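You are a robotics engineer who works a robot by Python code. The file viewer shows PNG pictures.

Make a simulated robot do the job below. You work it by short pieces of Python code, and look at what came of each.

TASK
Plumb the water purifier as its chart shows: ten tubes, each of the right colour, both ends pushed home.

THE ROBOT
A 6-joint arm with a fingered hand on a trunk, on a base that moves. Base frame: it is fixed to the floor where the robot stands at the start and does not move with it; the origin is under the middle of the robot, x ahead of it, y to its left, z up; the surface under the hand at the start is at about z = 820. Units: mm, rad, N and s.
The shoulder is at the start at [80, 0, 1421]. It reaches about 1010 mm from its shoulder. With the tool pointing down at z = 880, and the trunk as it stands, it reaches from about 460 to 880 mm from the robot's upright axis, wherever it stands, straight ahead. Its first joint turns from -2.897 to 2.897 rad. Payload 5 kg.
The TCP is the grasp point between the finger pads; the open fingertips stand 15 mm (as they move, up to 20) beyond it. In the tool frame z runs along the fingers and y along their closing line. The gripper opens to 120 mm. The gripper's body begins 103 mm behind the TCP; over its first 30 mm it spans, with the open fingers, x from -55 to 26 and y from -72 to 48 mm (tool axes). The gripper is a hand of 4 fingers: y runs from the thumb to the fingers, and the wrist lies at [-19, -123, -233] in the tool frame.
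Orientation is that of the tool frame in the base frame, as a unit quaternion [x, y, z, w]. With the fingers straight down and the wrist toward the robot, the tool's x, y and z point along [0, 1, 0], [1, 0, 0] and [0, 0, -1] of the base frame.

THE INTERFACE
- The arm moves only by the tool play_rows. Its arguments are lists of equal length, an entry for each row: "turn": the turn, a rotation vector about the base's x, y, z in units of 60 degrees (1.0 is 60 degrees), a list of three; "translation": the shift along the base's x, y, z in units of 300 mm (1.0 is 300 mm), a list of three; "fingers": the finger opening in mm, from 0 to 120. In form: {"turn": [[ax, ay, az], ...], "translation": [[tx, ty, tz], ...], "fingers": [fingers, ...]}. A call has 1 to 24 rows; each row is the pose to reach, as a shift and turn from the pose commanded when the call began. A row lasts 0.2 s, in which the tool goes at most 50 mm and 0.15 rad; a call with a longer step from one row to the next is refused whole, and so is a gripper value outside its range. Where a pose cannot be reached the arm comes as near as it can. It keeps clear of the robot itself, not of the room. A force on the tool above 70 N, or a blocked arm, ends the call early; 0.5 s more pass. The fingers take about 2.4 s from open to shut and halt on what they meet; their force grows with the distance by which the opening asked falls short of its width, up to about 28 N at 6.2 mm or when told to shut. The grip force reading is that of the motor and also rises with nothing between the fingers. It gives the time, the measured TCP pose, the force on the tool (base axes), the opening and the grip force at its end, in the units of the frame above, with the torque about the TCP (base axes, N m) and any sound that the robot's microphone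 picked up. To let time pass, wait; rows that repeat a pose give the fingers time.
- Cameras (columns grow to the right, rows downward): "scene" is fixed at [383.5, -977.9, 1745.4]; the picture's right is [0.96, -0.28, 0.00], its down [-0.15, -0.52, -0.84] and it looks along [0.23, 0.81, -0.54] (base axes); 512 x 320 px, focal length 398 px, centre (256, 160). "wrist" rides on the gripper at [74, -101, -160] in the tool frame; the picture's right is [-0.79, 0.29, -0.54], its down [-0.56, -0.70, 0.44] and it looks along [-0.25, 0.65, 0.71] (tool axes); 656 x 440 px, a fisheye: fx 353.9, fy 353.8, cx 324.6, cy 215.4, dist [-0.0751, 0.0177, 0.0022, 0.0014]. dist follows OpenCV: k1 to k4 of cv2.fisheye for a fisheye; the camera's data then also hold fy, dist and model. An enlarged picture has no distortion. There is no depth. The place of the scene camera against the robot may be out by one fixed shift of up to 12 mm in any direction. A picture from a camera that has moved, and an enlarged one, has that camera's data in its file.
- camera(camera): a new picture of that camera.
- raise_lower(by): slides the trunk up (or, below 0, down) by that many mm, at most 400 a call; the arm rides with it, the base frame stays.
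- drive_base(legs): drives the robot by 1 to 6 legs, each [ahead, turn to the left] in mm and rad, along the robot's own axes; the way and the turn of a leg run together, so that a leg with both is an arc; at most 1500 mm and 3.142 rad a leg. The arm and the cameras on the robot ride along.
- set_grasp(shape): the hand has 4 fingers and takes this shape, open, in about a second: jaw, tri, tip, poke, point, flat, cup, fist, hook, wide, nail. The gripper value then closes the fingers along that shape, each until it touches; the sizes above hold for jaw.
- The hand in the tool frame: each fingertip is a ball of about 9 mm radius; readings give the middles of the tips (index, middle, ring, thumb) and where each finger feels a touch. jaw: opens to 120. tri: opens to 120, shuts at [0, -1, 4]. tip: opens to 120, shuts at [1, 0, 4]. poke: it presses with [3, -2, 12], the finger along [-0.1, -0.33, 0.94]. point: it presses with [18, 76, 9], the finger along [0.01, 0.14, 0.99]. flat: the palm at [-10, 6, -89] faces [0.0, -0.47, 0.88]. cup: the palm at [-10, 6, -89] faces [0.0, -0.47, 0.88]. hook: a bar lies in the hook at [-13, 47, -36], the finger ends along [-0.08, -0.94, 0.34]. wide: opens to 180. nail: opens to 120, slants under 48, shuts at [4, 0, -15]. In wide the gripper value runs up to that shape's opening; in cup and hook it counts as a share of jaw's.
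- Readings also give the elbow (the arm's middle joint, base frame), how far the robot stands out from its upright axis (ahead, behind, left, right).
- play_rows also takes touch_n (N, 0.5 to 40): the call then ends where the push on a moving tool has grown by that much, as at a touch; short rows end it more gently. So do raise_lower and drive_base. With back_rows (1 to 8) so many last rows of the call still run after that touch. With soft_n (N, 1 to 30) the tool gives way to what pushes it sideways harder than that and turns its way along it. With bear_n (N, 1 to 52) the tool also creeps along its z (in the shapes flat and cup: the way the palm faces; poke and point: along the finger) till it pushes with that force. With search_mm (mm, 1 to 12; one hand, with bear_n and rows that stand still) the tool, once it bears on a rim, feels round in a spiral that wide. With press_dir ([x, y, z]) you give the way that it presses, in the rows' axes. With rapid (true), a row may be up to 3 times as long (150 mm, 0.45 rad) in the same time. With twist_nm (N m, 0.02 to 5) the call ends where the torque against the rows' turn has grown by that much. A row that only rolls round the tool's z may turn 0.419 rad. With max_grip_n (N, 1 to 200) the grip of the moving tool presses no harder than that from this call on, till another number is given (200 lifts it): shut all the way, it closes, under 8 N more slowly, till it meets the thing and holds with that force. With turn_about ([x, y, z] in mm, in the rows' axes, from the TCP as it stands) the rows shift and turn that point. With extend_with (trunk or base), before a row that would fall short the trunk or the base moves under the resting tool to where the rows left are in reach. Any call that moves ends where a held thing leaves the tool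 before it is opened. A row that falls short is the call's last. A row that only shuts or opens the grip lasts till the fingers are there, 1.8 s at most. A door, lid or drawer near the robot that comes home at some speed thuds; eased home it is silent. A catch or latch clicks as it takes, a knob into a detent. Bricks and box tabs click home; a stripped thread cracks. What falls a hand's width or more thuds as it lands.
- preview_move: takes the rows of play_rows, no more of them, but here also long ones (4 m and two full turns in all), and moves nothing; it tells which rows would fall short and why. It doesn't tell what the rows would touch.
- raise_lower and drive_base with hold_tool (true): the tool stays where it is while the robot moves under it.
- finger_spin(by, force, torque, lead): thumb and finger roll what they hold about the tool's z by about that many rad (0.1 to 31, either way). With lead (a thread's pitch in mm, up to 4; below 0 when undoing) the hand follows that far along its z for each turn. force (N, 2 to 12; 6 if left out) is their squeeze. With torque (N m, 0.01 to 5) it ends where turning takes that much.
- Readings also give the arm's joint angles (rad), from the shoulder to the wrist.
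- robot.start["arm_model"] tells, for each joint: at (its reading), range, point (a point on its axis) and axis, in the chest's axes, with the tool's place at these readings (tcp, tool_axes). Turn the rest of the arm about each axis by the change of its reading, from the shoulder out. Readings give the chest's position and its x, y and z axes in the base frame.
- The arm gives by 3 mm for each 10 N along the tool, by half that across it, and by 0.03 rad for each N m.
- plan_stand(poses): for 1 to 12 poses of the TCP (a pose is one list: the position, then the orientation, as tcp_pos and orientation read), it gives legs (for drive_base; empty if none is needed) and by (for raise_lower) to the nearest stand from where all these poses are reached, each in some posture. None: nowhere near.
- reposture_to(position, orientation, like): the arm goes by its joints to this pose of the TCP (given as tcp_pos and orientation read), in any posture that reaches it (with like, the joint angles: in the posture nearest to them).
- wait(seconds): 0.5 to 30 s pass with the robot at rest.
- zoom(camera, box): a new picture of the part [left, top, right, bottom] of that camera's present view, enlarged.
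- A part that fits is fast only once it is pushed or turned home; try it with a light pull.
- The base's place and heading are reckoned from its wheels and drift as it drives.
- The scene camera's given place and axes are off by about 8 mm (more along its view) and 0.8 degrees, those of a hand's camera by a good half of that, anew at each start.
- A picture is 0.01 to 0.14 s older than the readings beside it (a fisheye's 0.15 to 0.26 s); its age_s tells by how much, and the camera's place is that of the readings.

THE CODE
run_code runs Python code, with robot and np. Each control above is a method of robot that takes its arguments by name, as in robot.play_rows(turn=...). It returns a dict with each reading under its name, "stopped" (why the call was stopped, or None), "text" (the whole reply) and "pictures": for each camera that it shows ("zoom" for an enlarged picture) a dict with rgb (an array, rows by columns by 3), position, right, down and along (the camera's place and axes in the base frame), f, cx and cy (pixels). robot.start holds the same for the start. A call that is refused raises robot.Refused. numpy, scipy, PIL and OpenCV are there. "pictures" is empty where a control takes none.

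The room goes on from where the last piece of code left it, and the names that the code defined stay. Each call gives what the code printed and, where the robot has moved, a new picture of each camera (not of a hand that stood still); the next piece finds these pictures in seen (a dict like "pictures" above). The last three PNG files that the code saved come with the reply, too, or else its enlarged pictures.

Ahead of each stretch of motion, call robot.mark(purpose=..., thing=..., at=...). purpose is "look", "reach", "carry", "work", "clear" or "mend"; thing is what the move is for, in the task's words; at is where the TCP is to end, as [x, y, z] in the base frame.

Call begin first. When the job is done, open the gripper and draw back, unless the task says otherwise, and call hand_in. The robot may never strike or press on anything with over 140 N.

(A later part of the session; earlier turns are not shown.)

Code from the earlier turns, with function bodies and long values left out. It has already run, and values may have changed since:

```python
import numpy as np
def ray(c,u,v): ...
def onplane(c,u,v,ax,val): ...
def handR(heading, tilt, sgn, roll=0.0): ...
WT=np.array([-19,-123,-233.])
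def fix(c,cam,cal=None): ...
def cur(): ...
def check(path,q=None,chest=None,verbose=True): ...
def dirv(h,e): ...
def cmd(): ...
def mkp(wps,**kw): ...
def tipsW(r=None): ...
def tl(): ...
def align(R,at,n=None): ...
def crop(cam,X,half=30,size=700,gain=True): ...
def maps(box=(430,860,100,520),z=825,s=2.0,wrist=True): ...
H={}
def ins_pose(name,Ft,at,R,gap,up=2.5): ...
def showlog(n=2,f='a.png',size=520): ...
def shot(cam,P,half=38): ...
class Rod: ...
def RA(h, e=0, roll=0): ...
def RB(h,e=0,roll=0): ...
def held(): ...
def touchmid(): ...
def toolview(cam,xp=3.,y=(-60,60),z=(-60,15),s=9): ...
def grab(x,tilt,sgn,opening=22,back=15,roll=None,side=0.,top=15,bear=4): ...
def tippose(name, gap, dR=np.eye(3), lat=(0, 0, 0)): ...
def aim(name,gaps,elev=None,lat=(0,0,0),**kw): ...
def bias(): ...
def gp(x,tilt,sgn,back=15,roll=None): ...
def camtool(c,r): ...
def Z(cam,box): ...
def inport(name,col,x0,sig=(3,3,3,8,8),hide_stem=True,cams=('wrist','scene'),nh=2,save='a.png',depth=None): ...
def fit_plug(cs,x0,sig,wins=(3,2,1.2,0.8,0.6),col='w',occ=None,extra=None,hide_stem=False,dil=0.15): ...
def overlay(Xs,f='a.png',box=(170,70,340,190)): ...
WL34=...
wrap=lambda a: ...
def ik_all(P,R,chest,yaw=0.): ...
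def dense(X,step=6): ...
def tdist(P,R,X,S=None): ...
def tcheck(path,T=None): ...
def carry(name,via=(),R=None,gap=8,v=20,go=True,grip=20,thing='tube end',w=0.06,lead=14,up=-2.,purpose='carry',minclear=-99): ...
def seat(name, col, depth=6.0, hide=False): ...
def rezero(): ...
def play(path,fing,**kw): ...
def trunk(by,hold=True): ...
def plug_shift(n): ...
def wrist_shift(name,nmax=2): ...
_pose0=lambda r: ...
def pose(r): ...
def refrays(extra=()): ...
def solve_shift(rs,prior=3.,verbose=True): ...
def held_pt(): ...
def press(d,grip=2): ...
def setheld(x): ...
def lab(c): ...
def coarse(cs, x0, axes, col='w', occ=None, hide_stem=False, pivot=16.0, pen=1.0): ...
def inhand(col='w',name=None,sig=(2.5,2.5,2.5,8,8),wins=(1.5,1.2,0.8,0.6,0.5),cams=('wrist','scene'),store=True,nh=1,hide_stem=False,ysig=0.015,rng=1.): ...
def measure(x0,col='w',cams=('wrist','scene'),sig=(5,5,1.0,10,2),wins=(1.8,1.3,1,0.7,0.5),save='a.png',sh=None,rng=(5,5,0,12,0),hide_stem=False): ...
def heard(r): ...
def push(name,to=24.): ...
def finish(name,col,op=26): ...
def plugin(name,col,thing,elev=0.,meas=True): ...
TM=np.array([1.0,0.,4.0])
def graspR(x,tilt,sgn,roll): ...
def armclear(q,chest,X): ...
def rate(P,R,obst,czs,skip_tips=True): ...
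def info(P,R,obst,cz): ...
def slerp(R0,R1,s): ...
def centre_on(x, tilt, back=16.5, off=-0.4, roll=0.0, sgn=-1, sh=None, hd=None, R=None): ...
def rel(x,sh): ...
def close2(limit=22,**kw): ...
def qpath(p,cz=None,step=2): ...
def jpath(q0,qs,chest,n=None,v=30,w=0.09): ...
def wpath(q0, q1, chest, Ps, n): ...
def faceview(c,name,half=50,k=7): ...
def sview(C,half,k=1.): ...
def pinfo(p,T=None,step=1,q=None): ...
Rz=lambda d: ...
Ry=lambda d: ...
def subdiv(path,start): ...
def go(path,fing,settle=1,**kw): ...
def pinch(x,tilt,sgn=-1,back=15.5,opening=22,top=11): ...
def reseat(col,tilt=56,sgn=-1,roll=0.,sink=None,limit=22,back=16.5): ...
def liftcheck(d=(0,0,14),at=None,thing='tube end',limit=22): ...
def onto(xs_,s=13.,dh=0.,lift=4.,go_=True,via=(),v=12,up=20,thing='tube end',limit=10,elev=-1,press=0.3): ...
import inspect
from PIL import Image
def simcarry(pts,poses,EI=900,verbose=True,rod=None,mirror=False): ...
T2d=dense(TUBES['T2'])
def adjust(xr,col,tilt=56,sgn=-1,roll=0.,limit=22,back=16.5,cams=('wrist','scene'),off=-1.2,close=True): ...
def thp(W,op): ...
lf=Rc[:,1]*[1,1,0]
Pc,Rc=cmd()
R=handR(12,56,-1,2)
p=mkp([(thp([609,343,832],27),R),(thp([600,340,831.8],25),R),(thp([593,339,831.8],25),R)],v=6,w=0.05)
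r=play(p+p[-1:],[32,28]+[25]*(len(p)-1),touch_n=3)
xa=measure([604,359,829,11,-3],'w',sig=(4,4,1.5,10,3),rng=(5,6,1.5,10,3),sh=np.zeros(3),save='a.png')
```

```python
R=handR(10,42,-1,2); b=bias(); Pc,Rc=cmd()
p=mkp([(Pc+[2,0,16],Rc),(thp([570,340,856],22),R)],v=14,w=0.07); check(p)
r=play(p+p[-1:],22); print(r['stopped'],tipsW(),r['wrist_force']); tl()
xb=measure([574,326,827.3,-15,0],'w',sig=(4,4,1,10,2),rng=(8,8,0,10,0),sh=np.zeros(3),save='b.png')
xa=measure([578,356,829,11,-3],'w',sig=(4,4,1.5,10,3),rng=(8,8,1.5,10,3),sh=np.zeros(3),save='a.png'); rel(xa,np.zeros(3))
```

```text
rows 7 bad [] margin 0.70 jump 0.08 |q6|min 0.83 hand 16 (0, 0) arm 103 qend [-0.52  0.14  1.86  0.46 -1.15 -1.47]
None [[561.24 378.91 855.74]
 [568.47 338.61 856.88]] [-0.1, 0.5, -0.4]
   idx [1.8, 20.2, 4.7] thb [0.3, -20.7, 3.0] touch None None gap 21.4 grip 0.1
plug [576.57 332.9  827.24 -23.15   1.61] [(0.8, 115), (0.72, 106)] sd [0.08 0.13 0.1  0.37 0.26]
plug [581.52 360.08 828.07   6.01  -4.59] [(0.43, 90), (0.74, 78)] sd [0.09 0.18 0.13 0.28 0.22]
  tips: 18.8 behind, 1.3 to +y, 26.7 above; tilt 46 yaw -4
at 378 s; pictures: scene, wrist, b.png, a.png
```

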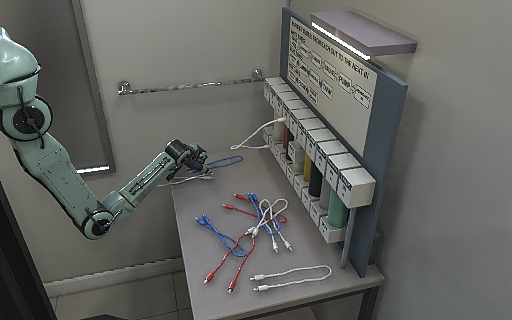

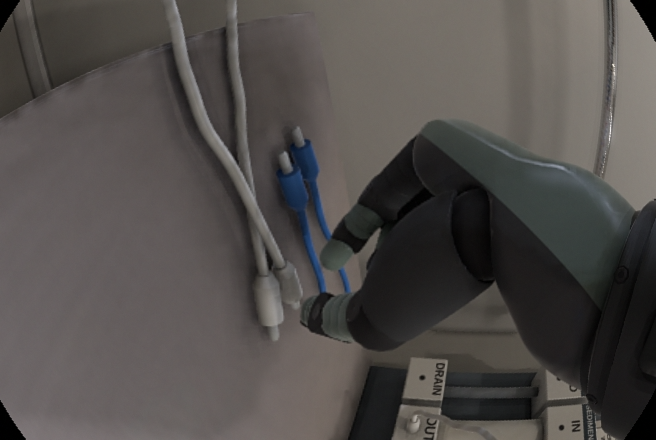

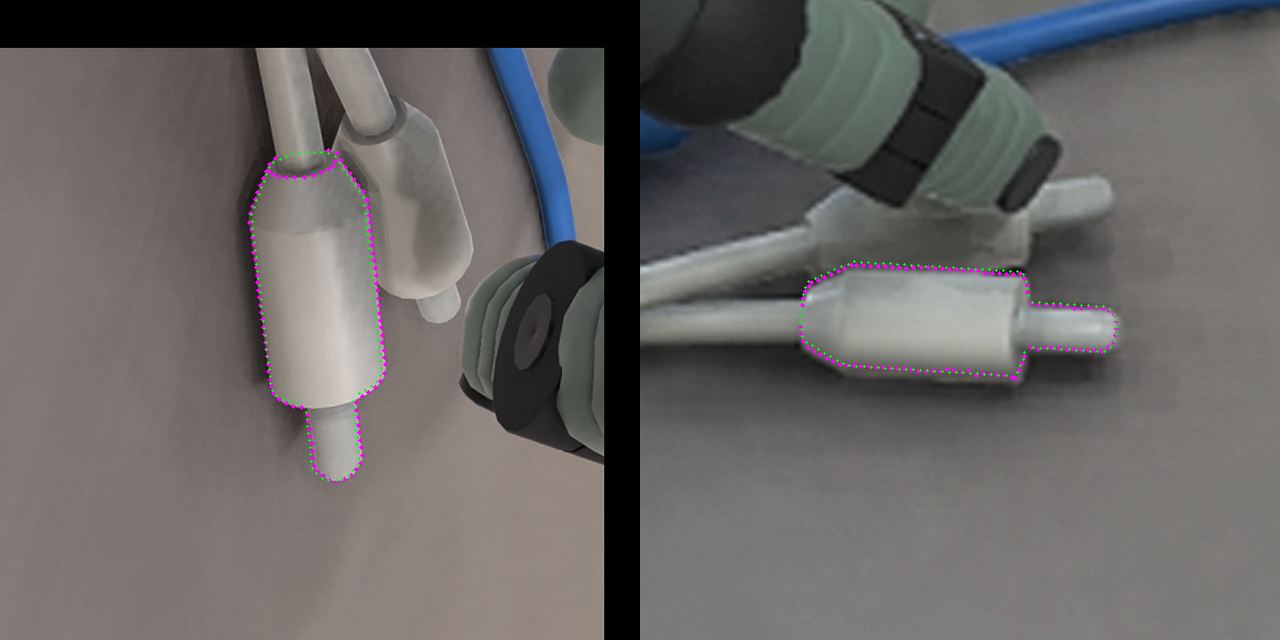

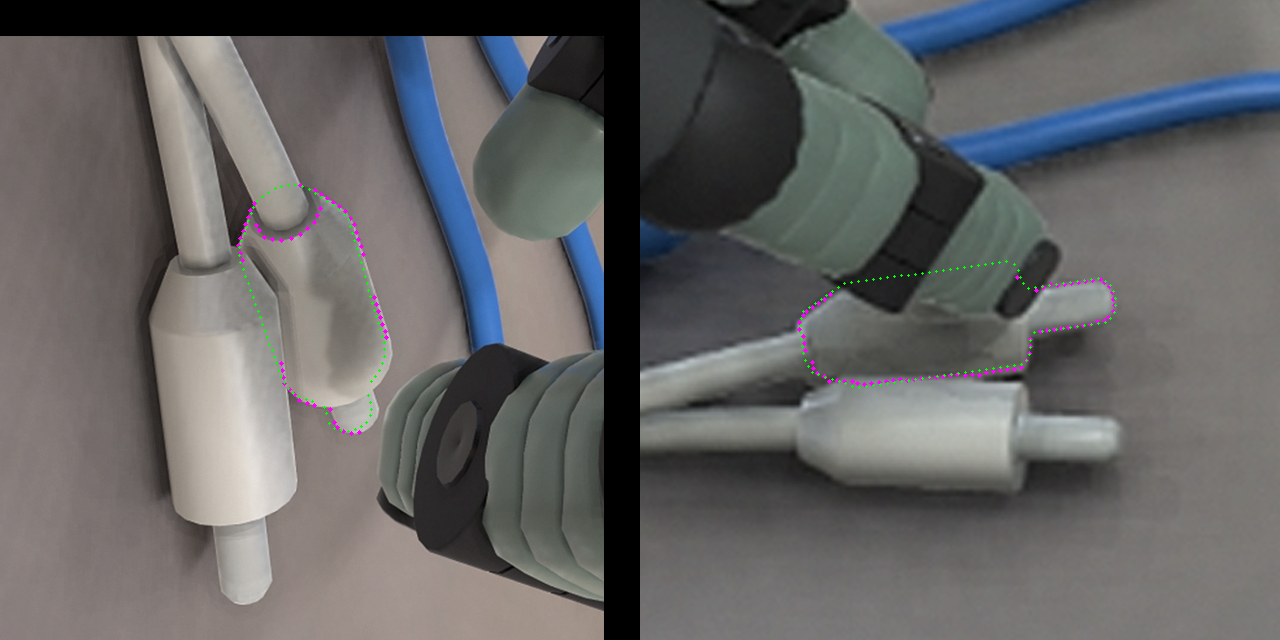

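```python
R=handR(6,41,-1,2); b=bias()
p=mkp([(thp([577,346.5,846],19),R),(thp([577,346.5,841],19),R,0.5)],v=8,w=0.06)
r=play(p,20); print(tipsW())
p=[(thp([577-d,346.5-0.3*d,z],19),R) for d,z in ((0,838.5),(0.5,836),(1,834),(2,832),(3.5,830.5),(5,829),(6.5,827.5))]
r=play(p,20,touch_n=3.5); print(r['stopped'],tipsW(),r['wrist_force']); tl()
xa=measure([581,363,828,8,-3],'w',sig=(4,4,1.5,10,3),rng=(5,5,1.5,10,3),sh=np.zeros(3),save='a.png'); rel(xa,np.zeros(3))
```

```text
[[573.58 384.65 838.54]
 [578.14 346.51 841.38]]
stopped in row 4: the force on the tool changed by as much as was asked; the commanded pose now lies on the row's line, as far along as the tool got [[572.37 384.15 835.04]
 [574.44 345.8  836.08]] [-0.2, 0.2, -0.2]
   idx [1.3, 18.2, 5.8] thb [1.4, -20.1, 2.7] touch None None gap 20.8 grip 0.0
plug [578.82 361.84 827.39   8.16  -2.62] [(0.7, 64), (0.51, 37)] sd [0.14 0.57 0.4  0.88 0.64]
  tips: 5.2 behind, 5.1 to +y, 8.2 above; tilt 43 yaw 2
at 381 s; pictures: scene, wrist, a.png
```

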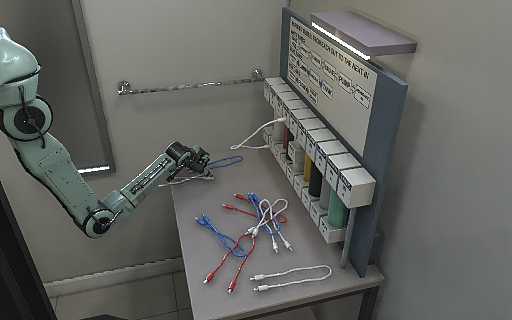

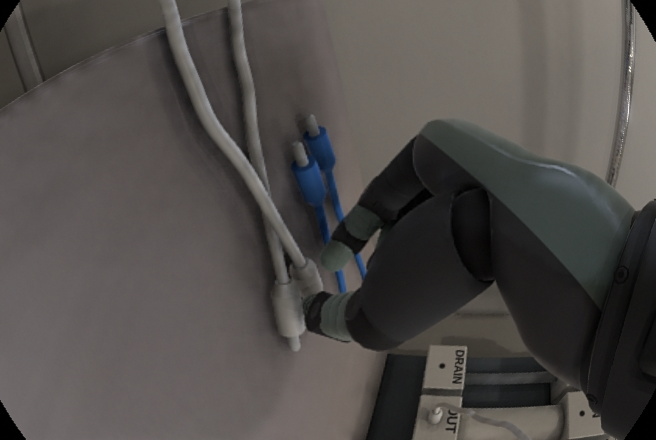

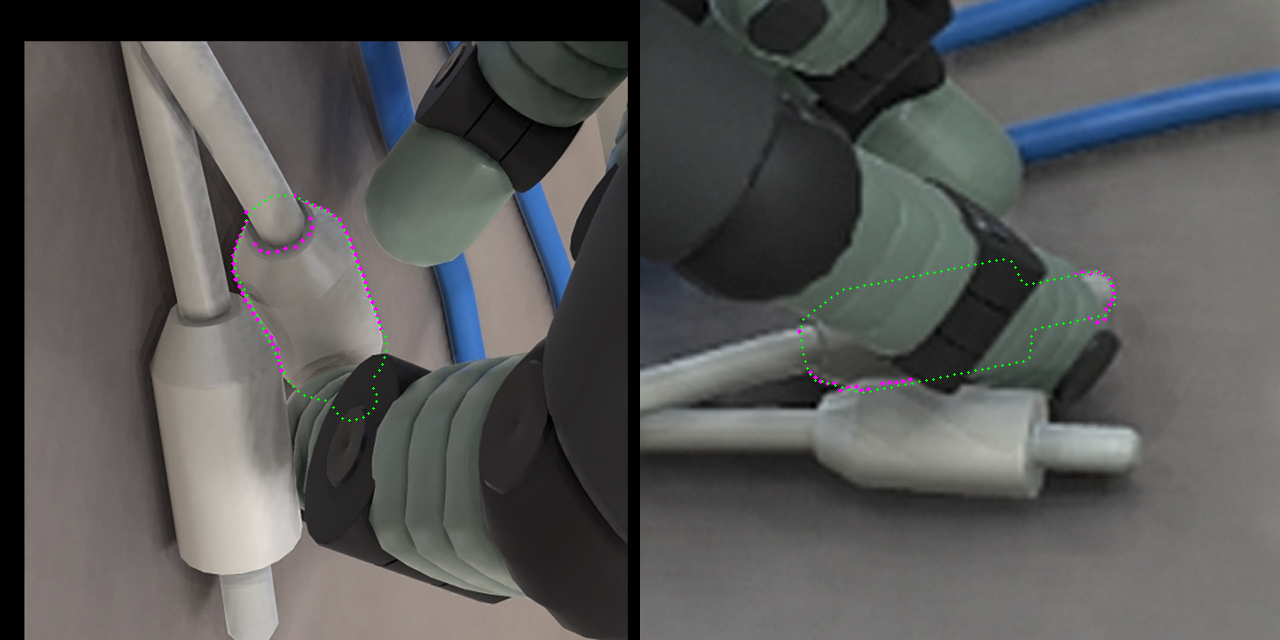

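```python
Pc,Rc=cmd()
r=play([(Pc+[-d,-0.15*d,0],Rc) for d in (0,0,1.5,3,4.5,6,7,7)],20,bear_n=2,press_dir=[0,0,-1]); print(r['stopped'],tipsW(),r['wrist_force']); tl()
xa=measure([576,363,827.5,9,-2],'w',sig=(4,4,1.5,10,3),rng=(5,5,1.5,10,3),sh=np.zeros(3),save='a.png'); rel(xa,np.zeros(3))
```

```text
None [[566.13 382.85 830.82]
 [571.17 344.8  832.44]] [0.0, -0.2, 1.8]
   idx [1.3, 18.2, 5.8] thb [-1.3, -20.1, 4.3] touch None [4.2, -24.0, 14.9] gap 18.1 grip 0.1
plug [574.75 364.   827.37  14.25  -5.11] [(0.9, 63), (0.92, 25)] sd [0.15 0.37 0.26 0.55 0.4 ]
  tips: 7.6 behind, 2.6 to +y, 3.7 above; tilt 45 yaw 8
at 384 s; pictures: scene, wrist, a.png
```

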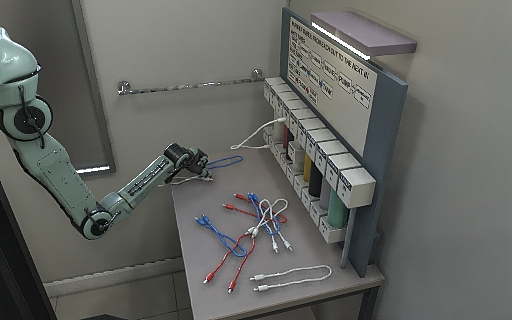

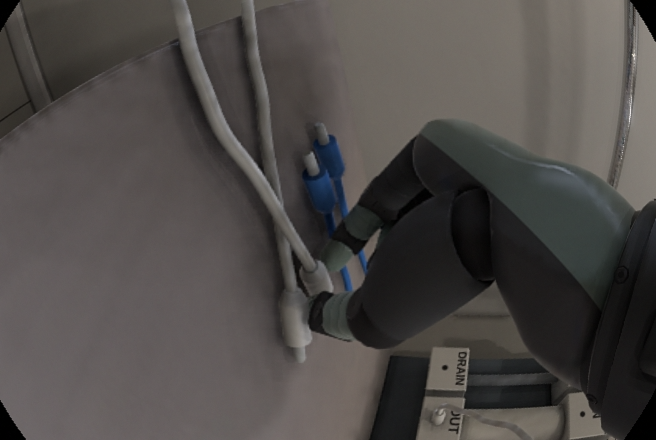

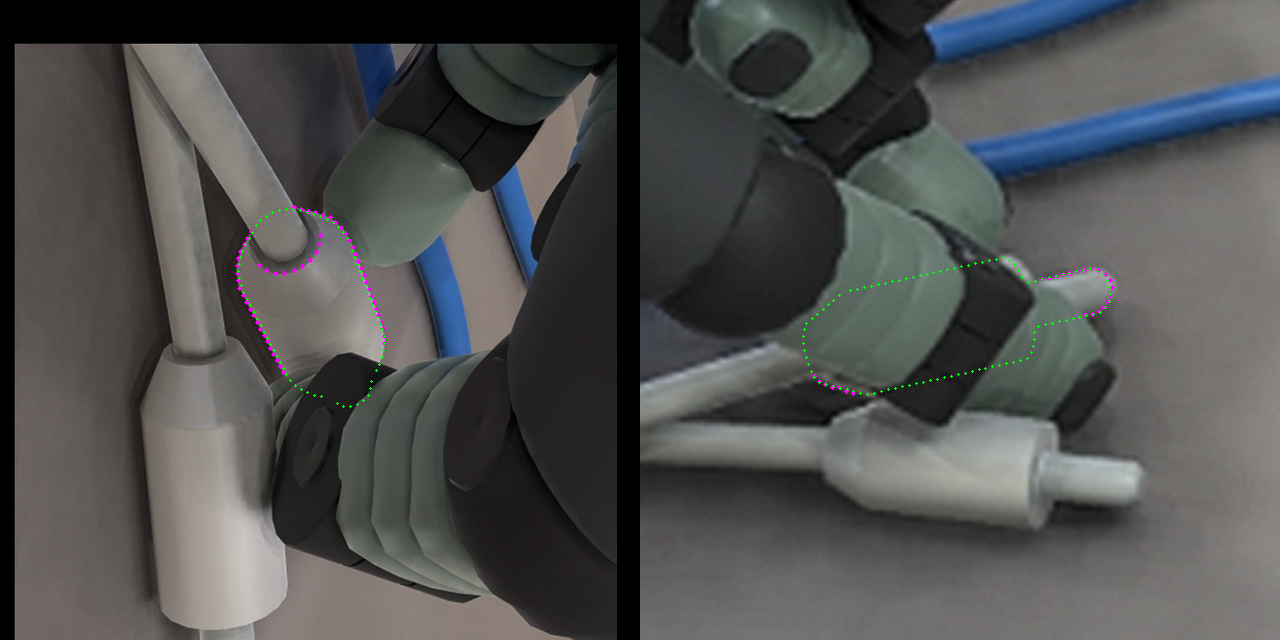

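```python
Pc,Rc=cmd(); R=handR(12,43,-1,1)
r=play([(Pc+[-2,-0.8,0],slerp(Rc,R,0.4)),(Pc+[-4,-1.6,0],slerp(Rc,R,0.8)),(Pc+[-5.5,-2,0],R)],20,bear_n=2,press_dir=[0,0,-1]); print(tipsW())
r=play([cmd()]*2,0,max_grip_n=5,bear_n=3.5,press_dir=[0,0,-1]); print(tipsW()); tl()
setheld([573.5,362.5,827.4,13,-4]); rezero(); x,q=inhand('w'); showlog(1,'a.png')
```

```text
[[559.97 380.82 831.23]
 [566.85 342.48 832.2 ]]
[[560.51 377.31 830.33]
 [566.43 348.45 832.83]]
   idx [2.1, 14.2, 5.8] thb [0.1, -15.2, 3.4] touch [3.8, 10.7, 11.4] [1.6, -7.1, 4.6] gap 9.7 grip 5.3
held [573.52 367.26 826.88  14.63  -5.89] [(0.8, 56), (0.86, 29)] sh [0. 0. 0.] pinch 11.6 behind, 3.8 above, tilt 49 yaw 2.5
at 386 s; pictures: scene, wrist, a.png
```

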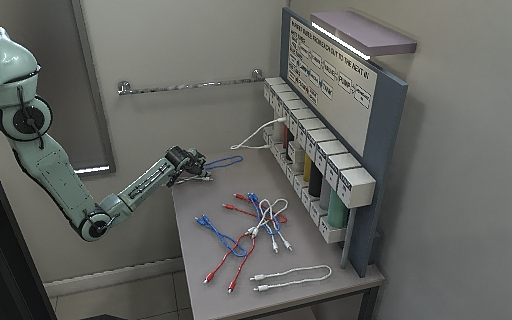

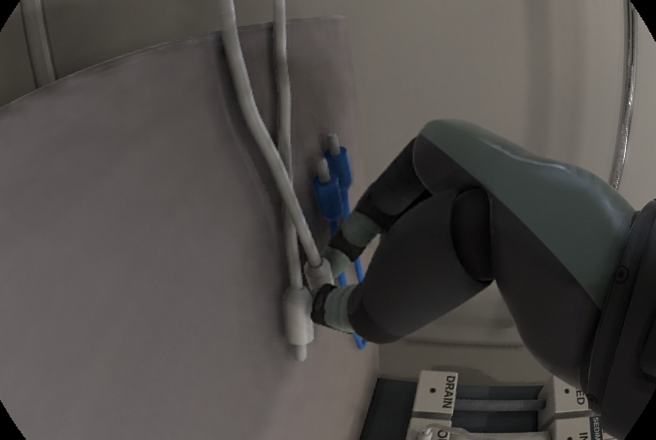

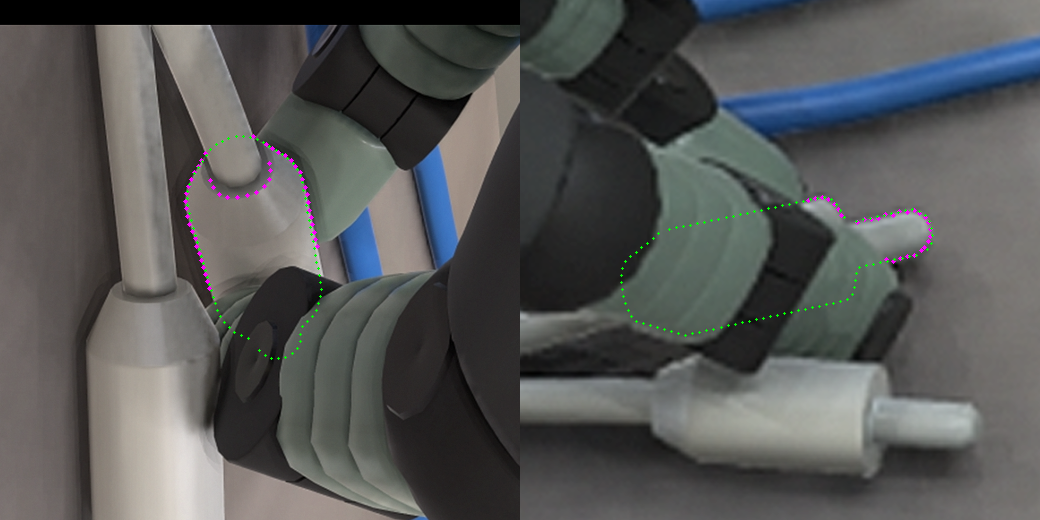

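```python
c=fix(robot.camera(camera='wrist')['pictures']['wrist'],'wrist')
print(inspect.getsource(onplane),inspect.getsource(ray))
for uv in ((343,17),(352,100),(357,160),(378,335),(200,36),(100,65),(10,101)): print(uv,onplane(c,uv,820).round(1))
maps((330,860,250,620),822,2.0,wrist=False)
```

```text
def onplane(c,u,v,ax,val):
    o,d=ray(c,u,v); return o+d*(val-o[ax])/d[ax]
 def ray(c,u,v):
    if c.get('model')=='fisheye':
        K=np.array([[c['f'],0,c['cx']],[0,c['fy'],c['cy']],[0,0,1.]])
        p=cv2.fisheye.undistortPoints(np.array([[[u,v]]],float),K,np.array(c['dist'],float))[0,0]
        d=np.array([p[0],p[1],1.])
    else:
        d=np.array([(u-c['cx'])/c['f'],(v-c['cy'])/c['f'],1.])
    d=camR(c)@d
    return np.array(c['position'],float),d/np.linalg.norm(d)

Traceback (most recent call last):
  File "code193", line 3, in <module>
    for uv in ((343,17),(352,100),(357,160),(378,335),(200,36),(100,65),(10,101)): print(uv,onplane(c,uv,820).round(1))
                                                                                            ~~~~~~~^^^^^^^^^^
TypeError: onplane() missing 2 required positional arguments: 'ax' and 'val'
at 386 s; pictures: none, as the robot has not moved
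```

```python
for uv in ((343,17),(352,100),(357,160),(378,335),(200,36),(100,65),(10,101)): print(uv,onplane(c,*uv,2,820).round(1))
maps((330,860,250,620),820,2.0,wrist=False)
```

```text
(343, 17) [418.2 509.8 820. ]
(352, 100) [491.3 501.4 820. ]
(357, 160) [544.1 494.  820. ]
(378, 335) [813.  518.2 820. ]
(200, 36) [418.  319.8 820. ]
(100, 65) [417.9 275.1 820. ]
(10, 101) [417.2 247.4 820. ]
at 386 s; pictures: map.png
```

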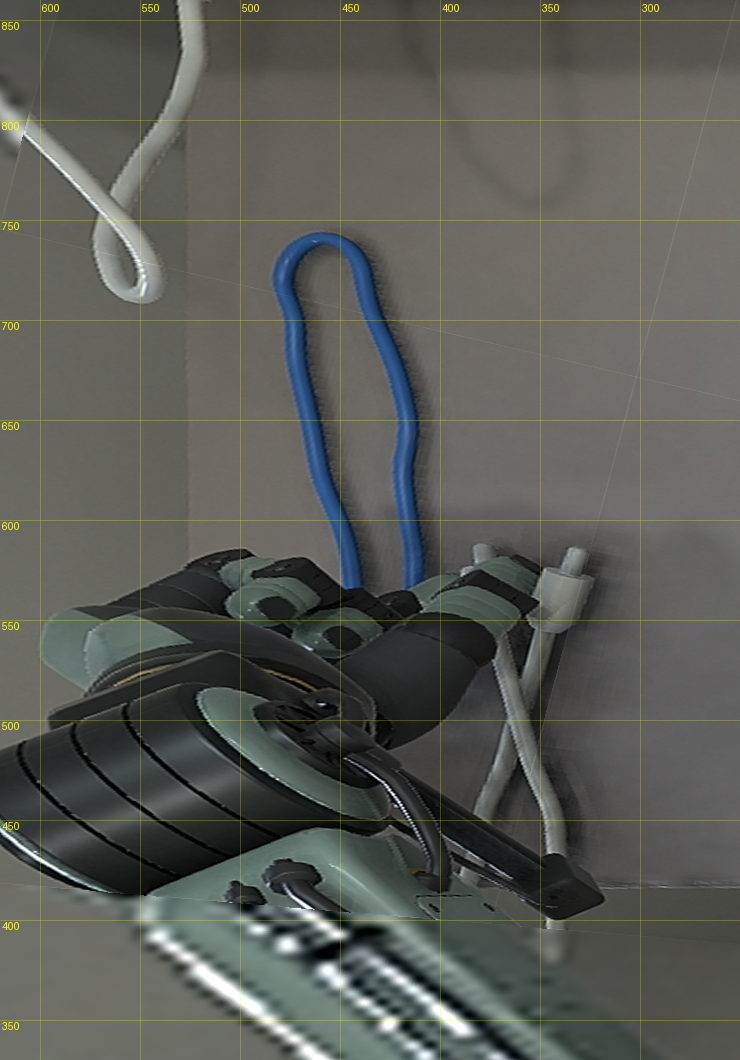

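```python
def pose_for(F,h,e,roll=0.,sgn=-1):
    # hand pose that puts the held plug's front at F with heading h, elevation e and the given hand roll
    t=np.degrees(np.arcsin(H['at'][2])); R=graspR([0,0,0,h,e],t,sgn,roll); R=align(R,H['at'],dirv(h,e)); return np.array(F,float)-R@H['Ft']-bias(),R
Pc,Rc=cmd()
Pe,Re=pose_for([612,566,821.5],50,-5)
p=mkp([(Pc+[3,1,16],Rc,0.5),pose_for([625,400,862],20,0),pose_for([630,490,862],40,0),pose_for([614,563,845],50,-3),(Pe,Re,0.4)],v=26,w=0.07); check(p); tcheck(p); pinfo(p,step=3)
Pn,Rn=centre_on(np.array([612,566,820,50,-8.]),64,back=16.5,off=0); print(info(Pn,Rn,T2d,1335))
```

```text
rows 16 bad [] margin 0.75 jump 0.12 |q6|min 1.09 hand 14 (15, 3) arm 130 qend [-0.62  0.69  0.89  0.88 -1.15 -2.25]
  tubes: ['T2 33 (row 10, ball 15, [655. 271. 983.])', 'BL 7 (row 0, ball 0, [542. 404. 828.])']
0  [562. 363. 839.] [-0.52  0.13  1.8   0.49 -1.09 -1.55] arm 130 env 7 BL 9
3  [599. 387. 865.] [-0.51  0.23  1.72  0.54 -1.09 -1.67] arm 134 env 32 BL 25
6  [616. 434. 869.] [-0.51  0.35  1.54  0.69 -1.12 -1.88] arm 132 env 37 
9  [618. 487. 867.] [-0.54  0.49  1.31  0.82 -1.18 -2.07] arm 139 env 35 
12  [606. 549. 850.] [-0.61  0.66  0.99  0.88 -1.18 -2.22] arm 152 env 21 
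15  [604. 555. 830.] [-0.62  0.69  0.89  0.88 -1.15 -2.25] arm 137 env 11 
env 6(3) tube 28(15) 0.49 [ 0.96  1.05 -1.07 -2.51] | 0.77 [ 0.96 -2.09  1.07  0.63] arm 97/41
at 386 s; pictures: none, as the robot has not moved
```

```python
robot.mark(purpose='mend',thing='white tube end: rest it over the table edge for a centred pinch',at=Pe.round().tolist())
r=play(p[:-2],0,max_grip_n=18); tl(); print(r['stopped'])
if held():
    r=play([p[-2],p[-1],p[-1],p[-1]],0,touch_n=2.5); tl(); print(r['stopped'],r['wrist_force'],tipsW())
    x,q=inhand('w',cams=('wrist',)); showlog(1,'a.png')
```

```text
idx [2.2, 13.2, 4.6] thb [0.1, -15.2, 3.4] touch [1.8, 7.6, 5.5] [2.1, -6.5, 5.4] gap 7.9 grip 7.8
None
   idx [2.2, 13.2, 4.6] thb [0.1, -15.2, 3.4] touch [1.6, 7.0, 5.6] [2.1, -7.4, 5.1] gap 7.9 grip 7.6
None [-0.3, -0.2, 0.3] [[596.01 563.8  823.06]
 [617.32 545.04 825.58]]
held [612.71 563.04 819.38  47.46  -4.52] [(0.59, 56)] sh [-0.17  0.69 -0.4 ] pinch 10.2 behind, 3.6 above, tilt 48 yaw 0.3
at 391 s; pictures: scene, wrist, a.png
```

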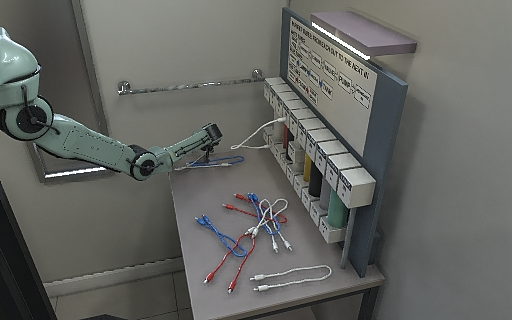

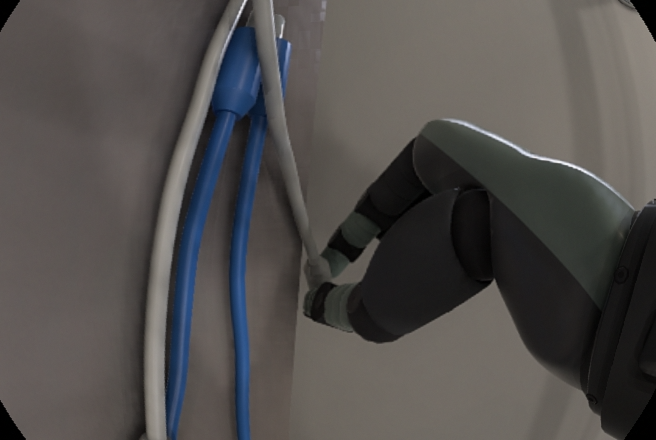

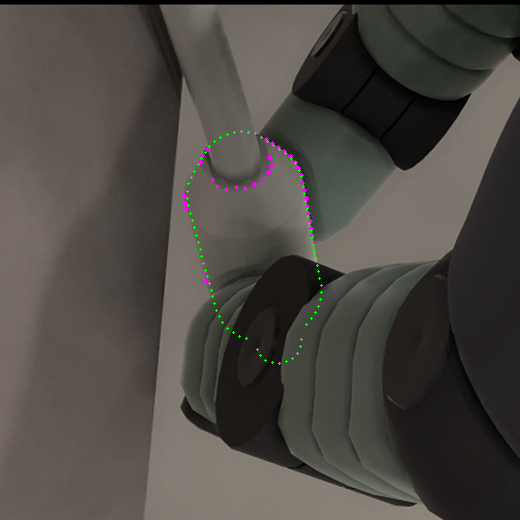

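```python
x=H['x'].copy(); xr=np.array([612.5,563,817.5,47.5,-10.]); Pn,Rn=centre_on(xr,63,back=16,off=0.5,roll=-8)
Pc,Rc=cmd(); p=mkp([(Pn,Rn)],v=4,w=0.07); check(p)
r=play([(Pc,Rc)]+p+p[-1:],20); tl(); print(r['wrist_force'],tipsW())
x=measure(xr,'w',cams=('wrist',),sig=(3,3,4,8,8),rng=(3,3,5,8,8),sh=np.zeros(3)); o=rel(x,np.zeros(3))
```

```text
rows 5 bad [] margin 0.62 jump 0.05 |q6|min 1.08 hand 13 (4, 3) arm 122 qend [-0.63  0.58  1.05  0.85 -1.08 -2.39]
   idx [1.5, 18.6, 4.9] thb [-0.3, -20.1, 2.8] touch None None gap 19.4 grip 0.1
[0.1, -0.2, -1.2] [[589.59 565.66 815.54]
 [617.7  540.15 823.55]]
plug [611.12 566.7  813.72  53.12 -10.84] [(0.48, 60)] sd [0.79 3.17 0.88 1.25 0.53]
  tips: 16.3 behind, -1.9 to +y, 2.1 above; tilt 63 yaw 6
at 393 s; pictures: scene, wrist, a.png
```

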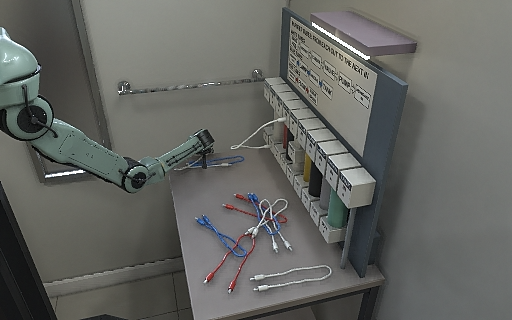

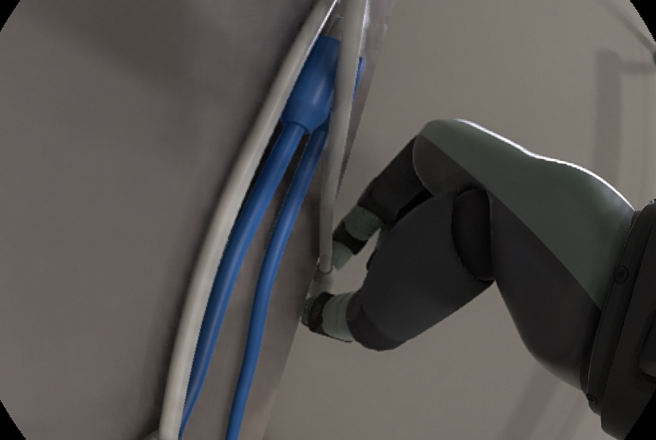

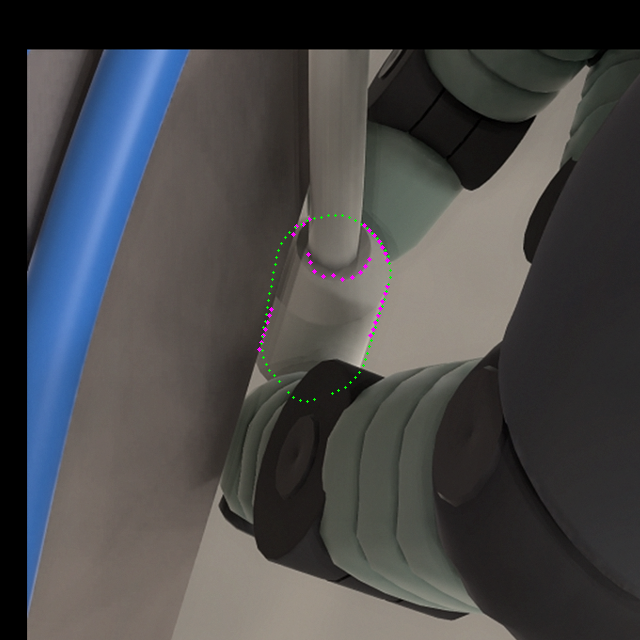

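```python
Pc,Rc=cmd(); P,R=cur(); a=dirv(x[3],x[4]); up=np.cross(a,R[:,1]); up*=np.sign(-up@R[:,2]); d=up*(0.2-o[2])+R[:,1]*0.8
play([(Pc+d,Rc)]*2,20)
r=play([cmd()]*2,0,max_grip_n=6); tl(); setheld(x); x,q=inhand('w',cams=('wrist',)); showlog(1,'a.png')
if held() and abs(H['off'])<2.5:
    liftcheck((0,0,16),at=[830,456,1110],thing='white tube end for MAINS FEED',limit=16); x,q=inhand('w',cams=('wrist',)); showlog(1,'b.png')
```

```text
idx [2.5, 12.8, 4.8] thb [-1.7, -16.9, 3.2] touch [1.0, 6.2, 6.7] [2.4, -11.3, 1.9] gap 10.8 grip 3.0
held [612.83 561.7  816.91  47.08 -11.78] [(0.43, 47)] sh [ 0.43  0.34 -0.11] pinch 13.8 behind, -2.0 above, tilt 65 yaw 0.0 
   idx [2.5, 12.8, 4.8] thb [-0.3, -16.4, 2.8] touch [0.5, 6.0, 5.1] [0.8, -8.7, 3.0] gap 10.6 grip 7.2
held [609.3  559.52 831.4   47.45 -10.42] [(0.6, 53)] sh [ 0.57 -0.13 -0.53] pinch 10.9 behind, 0.9 above, tilt 64 yaw 0.2
at 396 s; pictures: scene, wrist, a.png, b.png
```

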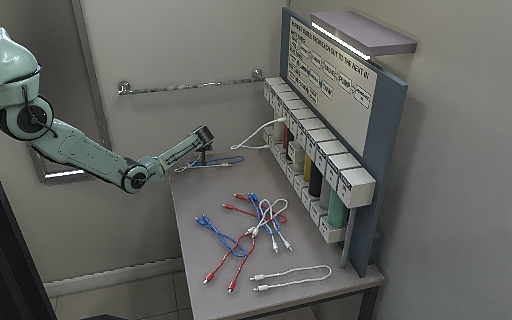

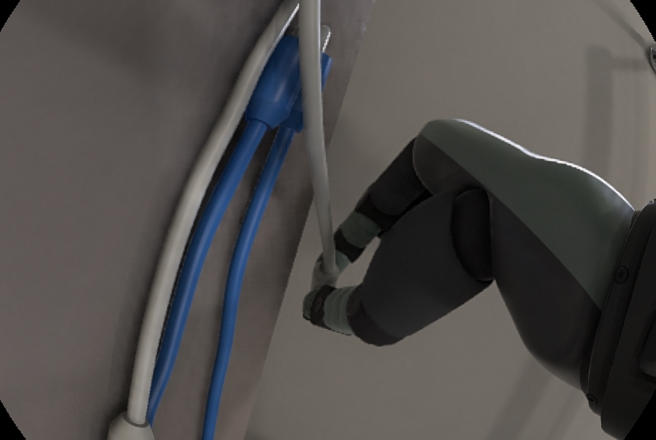

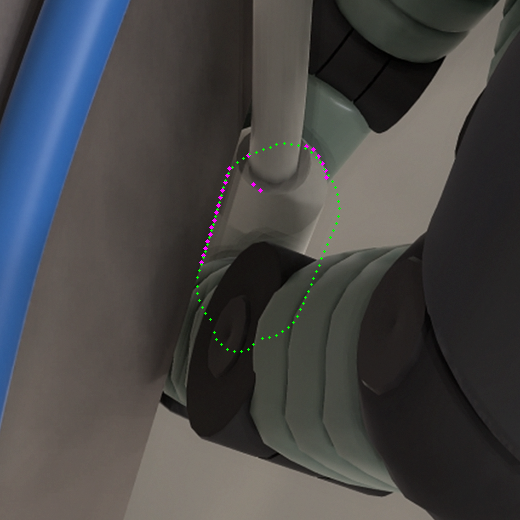

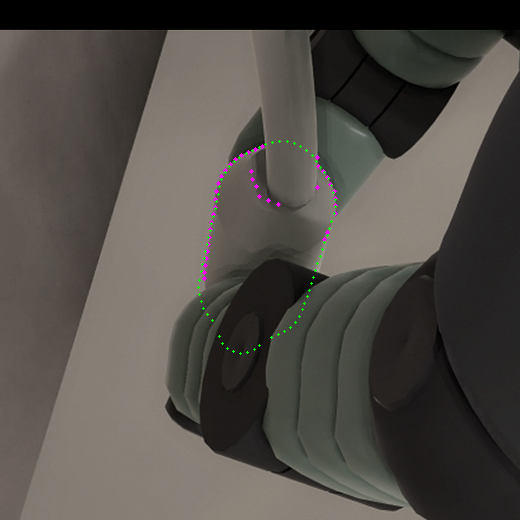

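```python
H['Ft']=H['Ft']+3*H['at']
x,q=inhand('w'); showlog(1,'a.png')
for n in ('t0','t1'):
    for ro in (-80,-72,-66,-60,-50,-40):
        P,R=ins_pose(n,H['Ft'],H['at'],handR(0,64,-1,ro),-8,up=0)
        print(n,ro,'D %.0f'%np.linalg.norm(P+R@WT-[80,0,1335]),(P+R@WT).round(),info(P,R,T2d,1335))
```

```text
held [609.5  559.97 832.17  47.89  -7.93] [(0.71, 52), (0, 0)] sh [ 0.57 -0.13 -0.53] pinch 11.2 behind, 0.5 above, tilt 61 yaw 0.3 
t0 -80 D 793 [ 630.  565. 1252.] env 9(17) tube 174(1) no ik
t0 -72 D 777 [ 630.  545. 1266.] env 9(17) tube 179(0) no ik
t0 -66 D 765 [ 630.  528. 1274.] env 9(17) tube 182(0) no ik
t0 -60 D 752 [ 630.  510. 1281.] env 9(17) tube 186(0) no ik
t0 -50 D 732 [ 630.  480. 1288.] env 9(17) tube 193(0) 0.63 [ 0.66 -0.43 -1.21 -1.61] | 0.15 [0.66 2.71 1.21 1.53] arm 125/276
t0 -40 D 711 [ 630.  448. 1289.] env 9(17) tube 198(3) 0.80 [ 0.86 -0.3  -1.21 -1.6 ] | 0.02 [0.86 2.84 1.21 1.54] arm 156/256
t1 -80 D 740 [ 630.  488. 1252.] env 9(17) tube 136(1) 0.50 [ 0.54 -0.76 -1.35 -1.82] | 0.48 [0.54 2.38 1.35 1.32] arm 106/263
t1 -72 D 725 [ 630.  468. 1266.] env 9(17) tube 142(1) 0.63 [ 0.73 -0.65 -1.37 -1.84] | 0.37 [0.73 2.49 1.37 1.3 ] arm 131/254
t1 -66 D 714 [ 630.  451. 1274.] env 9(17) tube 141(3) 0.62 [ 0.84 -0.57 -1.38 -1.83] | 0.29 [0.84 2.57 1.38 1.31] arm 149/248
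t1 -60 D 703 [ 631.  433. 1281.] env 9(17) tube 137(3) 0.62 [ 0.93 -0.49 -1.38 -1.82] | 0.21 [0.93 2.65 1.38 1.33] arm 167/243
t1 -50 D 684 [ 631.  403. 1288.] env 9(17) tube 131(3) 0.63 [ 1.06 -0.35 -1.38 -1.78] | 0.08 [1.06 2.79 1.38 1.37] arm 192/233
t1 -40 D 666 [ 631.  371. 1289.] env 9(17) tube 124(3) 0.66 [ 1.17 -0.22 -1.35 -1.72] | -0.06 [1.17 2.92 1.35 1.42] arm 193/222
at 397 s; pictures: a.png
```

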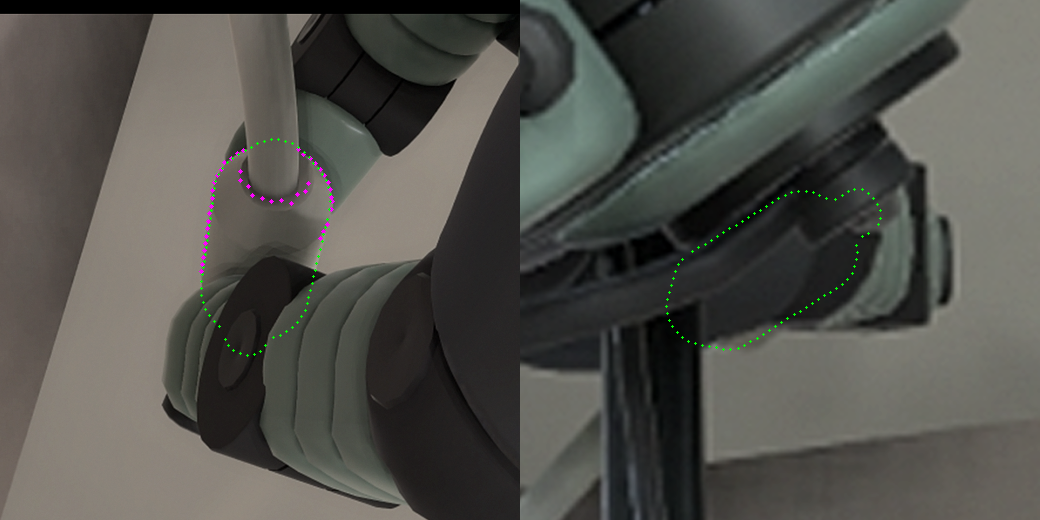

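```python
rod,out=simcarry(WL34,[((700,456,1000),0,0,-49),((800,456,1110),0,0,-49),((847,456,1110),0,0,-49)]); Xh=rod.X.copy(); Xh[:,0]-=np.linspace(0,1,len(Xh))**3*40; Xh[:,2]+=np.linspace(0,1,len(Xh))**3*18
xh=np.array([784,482,833,15,-56.]); ob=np.r_[dense(Xh[:-4]),T2d]
for cz in (1335,1280,1220):
  for tilt in (55,62,70):
    for ro in (60,75,90,105,120,135):
        R=graspR(xh,tilt,-1,ro); P=xh[:3]-16*dirv(*xh[3:])-R@TM
        s=info(P,R,ob,cz)
        if 'no ik' not in s and tilt==62: print(cz,tilt,ro,(P+R@WT).round(),s)
```

```text
[ 700  456 1000] -49 M [ -0.7 -12.7   0. ] about pinch -8.3 end [740. 503. 823.  12. -14.] xmin 507
[ 800  456 1110] -49 M [ -0.9 -14.2   0. ] about pinch -9.3 end [778. 490. 815.  14. -53.] xmin 603
[ 847  456 1110] -49 M [ -0.9 -14.2   0. ] about pinch -9.3 end [825. 490. 815.  14. -53.] xmin 650
1335 62 60 [679. 274. 988.] env 7(17) tube -44(15) 0.44 [ 0.47  1.17 -0.58 -1.2 ] | 0.44 [ 0.47 -1.97  0.58  1.94] arm 113/-33
1335 62 75 [639. 281. 964.] env 6(17) tube -42(15) 0.67 [ 0.71  1.1  -0.4  -0.9 ] | 0.67 [ 0.71 -2.05  0.4   2.24] arm 89/-29
1335 62 90 [602. 300. 943.] env 6(17) tube 1(15) 0.76 [ 0.8   0.88 -0.17 -0.49] | 0.35 [ 0.8  -2.26  0.17  2.65] arm 68/14
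1335 62 105 [570. 329. 927.] env 6(17) tube 5(10) 0.78 [ 0.81 -1.19 -0.12  1.77] | 0.78 [ 0.81  1.95  0.12 -1.37] arm 52/58
1335 62 120 [543. 366. 916.] env 7(17) tube 18(11) 0.64 [ 0.75 -1.58 -0.37  2.36] | 0.72 [ 0.75  1.56  0.37 -0.78] arm 41/92
1335 62 135 [526. 408. 912.] env 9(17) tube 25(12) 0.36 [ 0.58 -1.63 -0.63  2.65] | 0.55 [ 0.58  1.51  0.63 -0.5 ] arm 37/90
1280 62 60 [679. 274. 988.] env 7(17) tube -44(15) 0.75 [ 0.78  0.89 -0.7  -0.86] | 0.61 [ 0.78 -2.25  0.7   2.28] arm 113/-36
1280 62 75 [639. 281. 964.] env 6(17) tube -42(15) 0.91 [ 0.94  0.77 -0.52 -0.55] | 0.41 [ 0.94 -2.37  0.52  2.59] arm 89/-29
1280 62 90 [602. 300. 943.] env 6(17) tube 1(15) 0.99 [ 1.02  0.43 -0.33 -0.03] | -0.11 [ 1.02 -2.71  0.33  3.11] arm 68/14
1280 62 105 [570. 329. 927.] env 6(17) tube 5(10) 1.01 [ 1.04 -0.45 -0.26  1.02] | 0.17 [ 1.04  2.69  0.26 -2.12] arm 52/57
1280 62 120 [543. 366. 916.] env 7(17) tube 18(11) 0.96 [ 1.   -1.11 -0.42  1.85] | 0.83 [ 1.    2.03  0.42 -1.29] arm 41/92
1280 62 135 [526. 408. 912.] env 9(17) tube 25(12) 0.74 [ 0.89 -1.32 -0.65  2.26] | 0.86 [ 0.89  1.82  0.65 -0.88] arm 37/90
1220 62 60 [679. 274. 988.] env 7(17) tube -44(15) 0.93 [ 0.96  0.76 -0.83 -0.67] | 0.48 [ 0.96 -2.38  0.83  2.47] arm 91/-37
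1220 62 75 [639. 281. 964.] env 6(17) tube -42(15) 1.07 [ 1.11  0.61 -0.65 -0.35] | 0.21 [ 1.11 -2.53  0.65  2.79] arm 63/-29
1220 62 90 [602. 300. 943.] env 6(17) tube 1(15) 1.16 [ 1.19  0.29 -0.49  0.12] | -0.02 [ 1.19 -2.85  0.49 -3.02] arm 46/14
1220 62 105 [570. 329. 927.] env 6(17) tube 5(10) 1.18 [ 1.22 -0.28 -0.43  0.83] | -0.00 [ 1.22  2.86  0.43 -2.31] arm 35/57
1220 62 120 [543. 366. 916.] env 7(17) tube 18(11) 1.15 [ 1.19 -0.82 -0.53  1.52] | 0.54 [ 1.19  2.32  0.53 -1.62] arm 32/92
1220 62 135 [526. 408. 912.] env 9(17) tube 25(12) 1.02 [ 1.1  -1.1  -0.72  1.98] | 0.82 [ 1.1   2.04  0.72 -1.16] arm 35/90
at 397 s; pictures: none, as the robot has not moved
```

```python
Pc,Rc=cmd()
way=[([608,552,860],44,-6,-28),([608,525,905],32,-3,-62),([612,490,1000],16,0,-76),([640,462,1135],7,0,-78),([720,456,1158],5,0,-76),([790,456,1150],5,0,-68),([812,456,1114],5,0,-63),([822,455.5,1110],5,0,-61)]
w=[pose_for(*a) for a in way]; w[0]+=(0.8,); w[-1]+=(0.5,); w[-2]+=(0.8,)
p=mkp(w,v=26,w=0.10); ck=check(p); tcheck(p); pinfo(p,step=3)
_=simcarry(WL34,[(F,h,e,ro+8) for F,h,e,ro in way])
P,R=pose_for([841,456,1110],4,0,-58); print(np.linalg.norm(P+R@WT-[80,0,1335]),info(P,R,T2d,1335))
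```

```text
rows 31 bad [] margin 0.25 jump 0.12 |q6|min 1.11 hand 19 (15, 15) arm 25 qend [-0.75  1.17  0.73 -0.51 -1.3  -1.77]
  tubes: clear
0  [599. 550. 842.] [-0.64  0.57  1.12  0.8  -1.11 -2.34] arm 139 env 18 
3  [597. 546. 859.] [-0.71  0.53  1.27  0.54 -1.13 -2.25] arm 152 env 36 
6  [595. 538. 878.] [-0.8   0.52  1.38  0.21 -1.19 -2.15] arm 146 env 38 
9  [595. 527. 898.] [-0.91  0.52  1.42 -0.14 -1.25 -2.07] arm 104 env 44 
12  [595. 510. 940.] [-1.    0.58  1.4  -0.47 -1.38 -1.98] arm 61 env 54 
15  [ 600.  488. 1012.] [-1.05  0.69  1.34 -0.71 -1.57 -1.93] arm 25 env 19 
18  [ 615.  474. 1086.] [-1.03  0.81  1.34 -0.76 -1.7  -1.98] arm 61 env 41 
21  [ 647.  462. 1144.] [-0.98  0.94  1.25 -0.78 -1.74 -2.  ] arm 65 env 45 
24  [ 721.  458. 1159.] [-0.88  1.07  1.02 -0.7  -1.61 -1.93] arm 73 env 48 
27  [ 784.  458. 1139.] [-0.79  1.16  0.81 -0.58 -1.41 -1.83] arm 95 env 47 
30  [ 807.  458. 1114.] [-0.75  1.17  0.73 -0.51 -1.3  -1.77] arm 110 env 26 
[608 552 860] -20 M [ 4.5 -3.6  0. ] about pinch -5.4 end [586. 586. 827.  45.   2.] xmin 420
[608 525 905] -54 M [ 3.7 -5.4  0. ] about pinch -3.9 end [609. 555. 826.  33.  -2.] xmin 409
[ 612  490 1000] -68 M [  3.1 -12.2   0. ] about pinch -4.7 end [648. 526. 823.  22. -14.] xmin 427
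[ 640  462 1135] -70 M [  1.4 -15.1   0. ] about pinch -5.2 end [598. 471. 814.  15. -62.] xmin 447
[ 720  456 1158] -68 M [  1.  -16.4   0. ] about pinch -6.1 end [662. 464. 816.  15. -70.] xmin 531
[ 790  456 1150] -60 M [  0.8 -16.    0. ] about pinch -8.0 end [735. 471. 813.  18. -68.] xmin 601
[ 812  456 1114] -55 M [  0.5 -14.3   0. ] about pinch -8.2 end [785. 482. 815.  18. -54.] xmin 617
[ 822.  456. 1110.] -53 M [  0.5 -14.2   0. ] about pinch -8.6 end [798. 484. 815.  18. -53.] xmin 627
737.0613688169426 env 7(17) tube 189(0) 0.56 [ 0.59 -0.49 -1.21 -1.71] | 0.21 [0.59 2.65 1.21 1.43] arm 115/283
at 397 s; pictures: none, as the robot has not moved
```

```python
way=[([608,550,860],44,-6,-28),([608,518,905],32,-3,-62),([614,472,1000],16,0,-76),([642,446,1135],7,0,-78),([720,450,1158],5,0,-77),([775,454,1154],5,0,-71)]
w=[pose_for(*a) for a in way]; w[0]+=(0.8,)
p=mkp(w,v=26,w=0.10); ck=check(p)
robot.mark(purpose='carry',thing='white tube end for MAINS FEED',at=[815,456,1112])
r=play(p+p[-1:],0,max_grip_n=28); tl(); print(r['stopped'],r['time'])
if held(): x,q=inhand('w','t0',ysig=0.03); showlog(1,'a.png')
```

```text
rows 27 bad [] margin 0.24 jump 0.12 |q6|min 1.11 hand 29 (0, 3) arm 42 qend [-0.83  1.14  0.88 -0.64 -1.51 -1.89]
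   idx [2.6, 13.2, 4.8] thb [1.6, -15.3, 3.8] touch [2.7, 5.9, 4.7] [4.0, -8.0, 5.4] gap 7.8 grip 13.1
None 403.1
held [ 777.29  454.09 1154.04    6.14   -0.24] [(0.44, 48), (0.89, 74)] sh [ 0.   -1.34 -0.11] pinch 11.4 behind, 0.8 above, tilt 60 yaw 0.9 ('tip-port', array([-54.8 ,  -0.64,  43.88]))
at 403 s; pictures: scene, wrist, a.png
```

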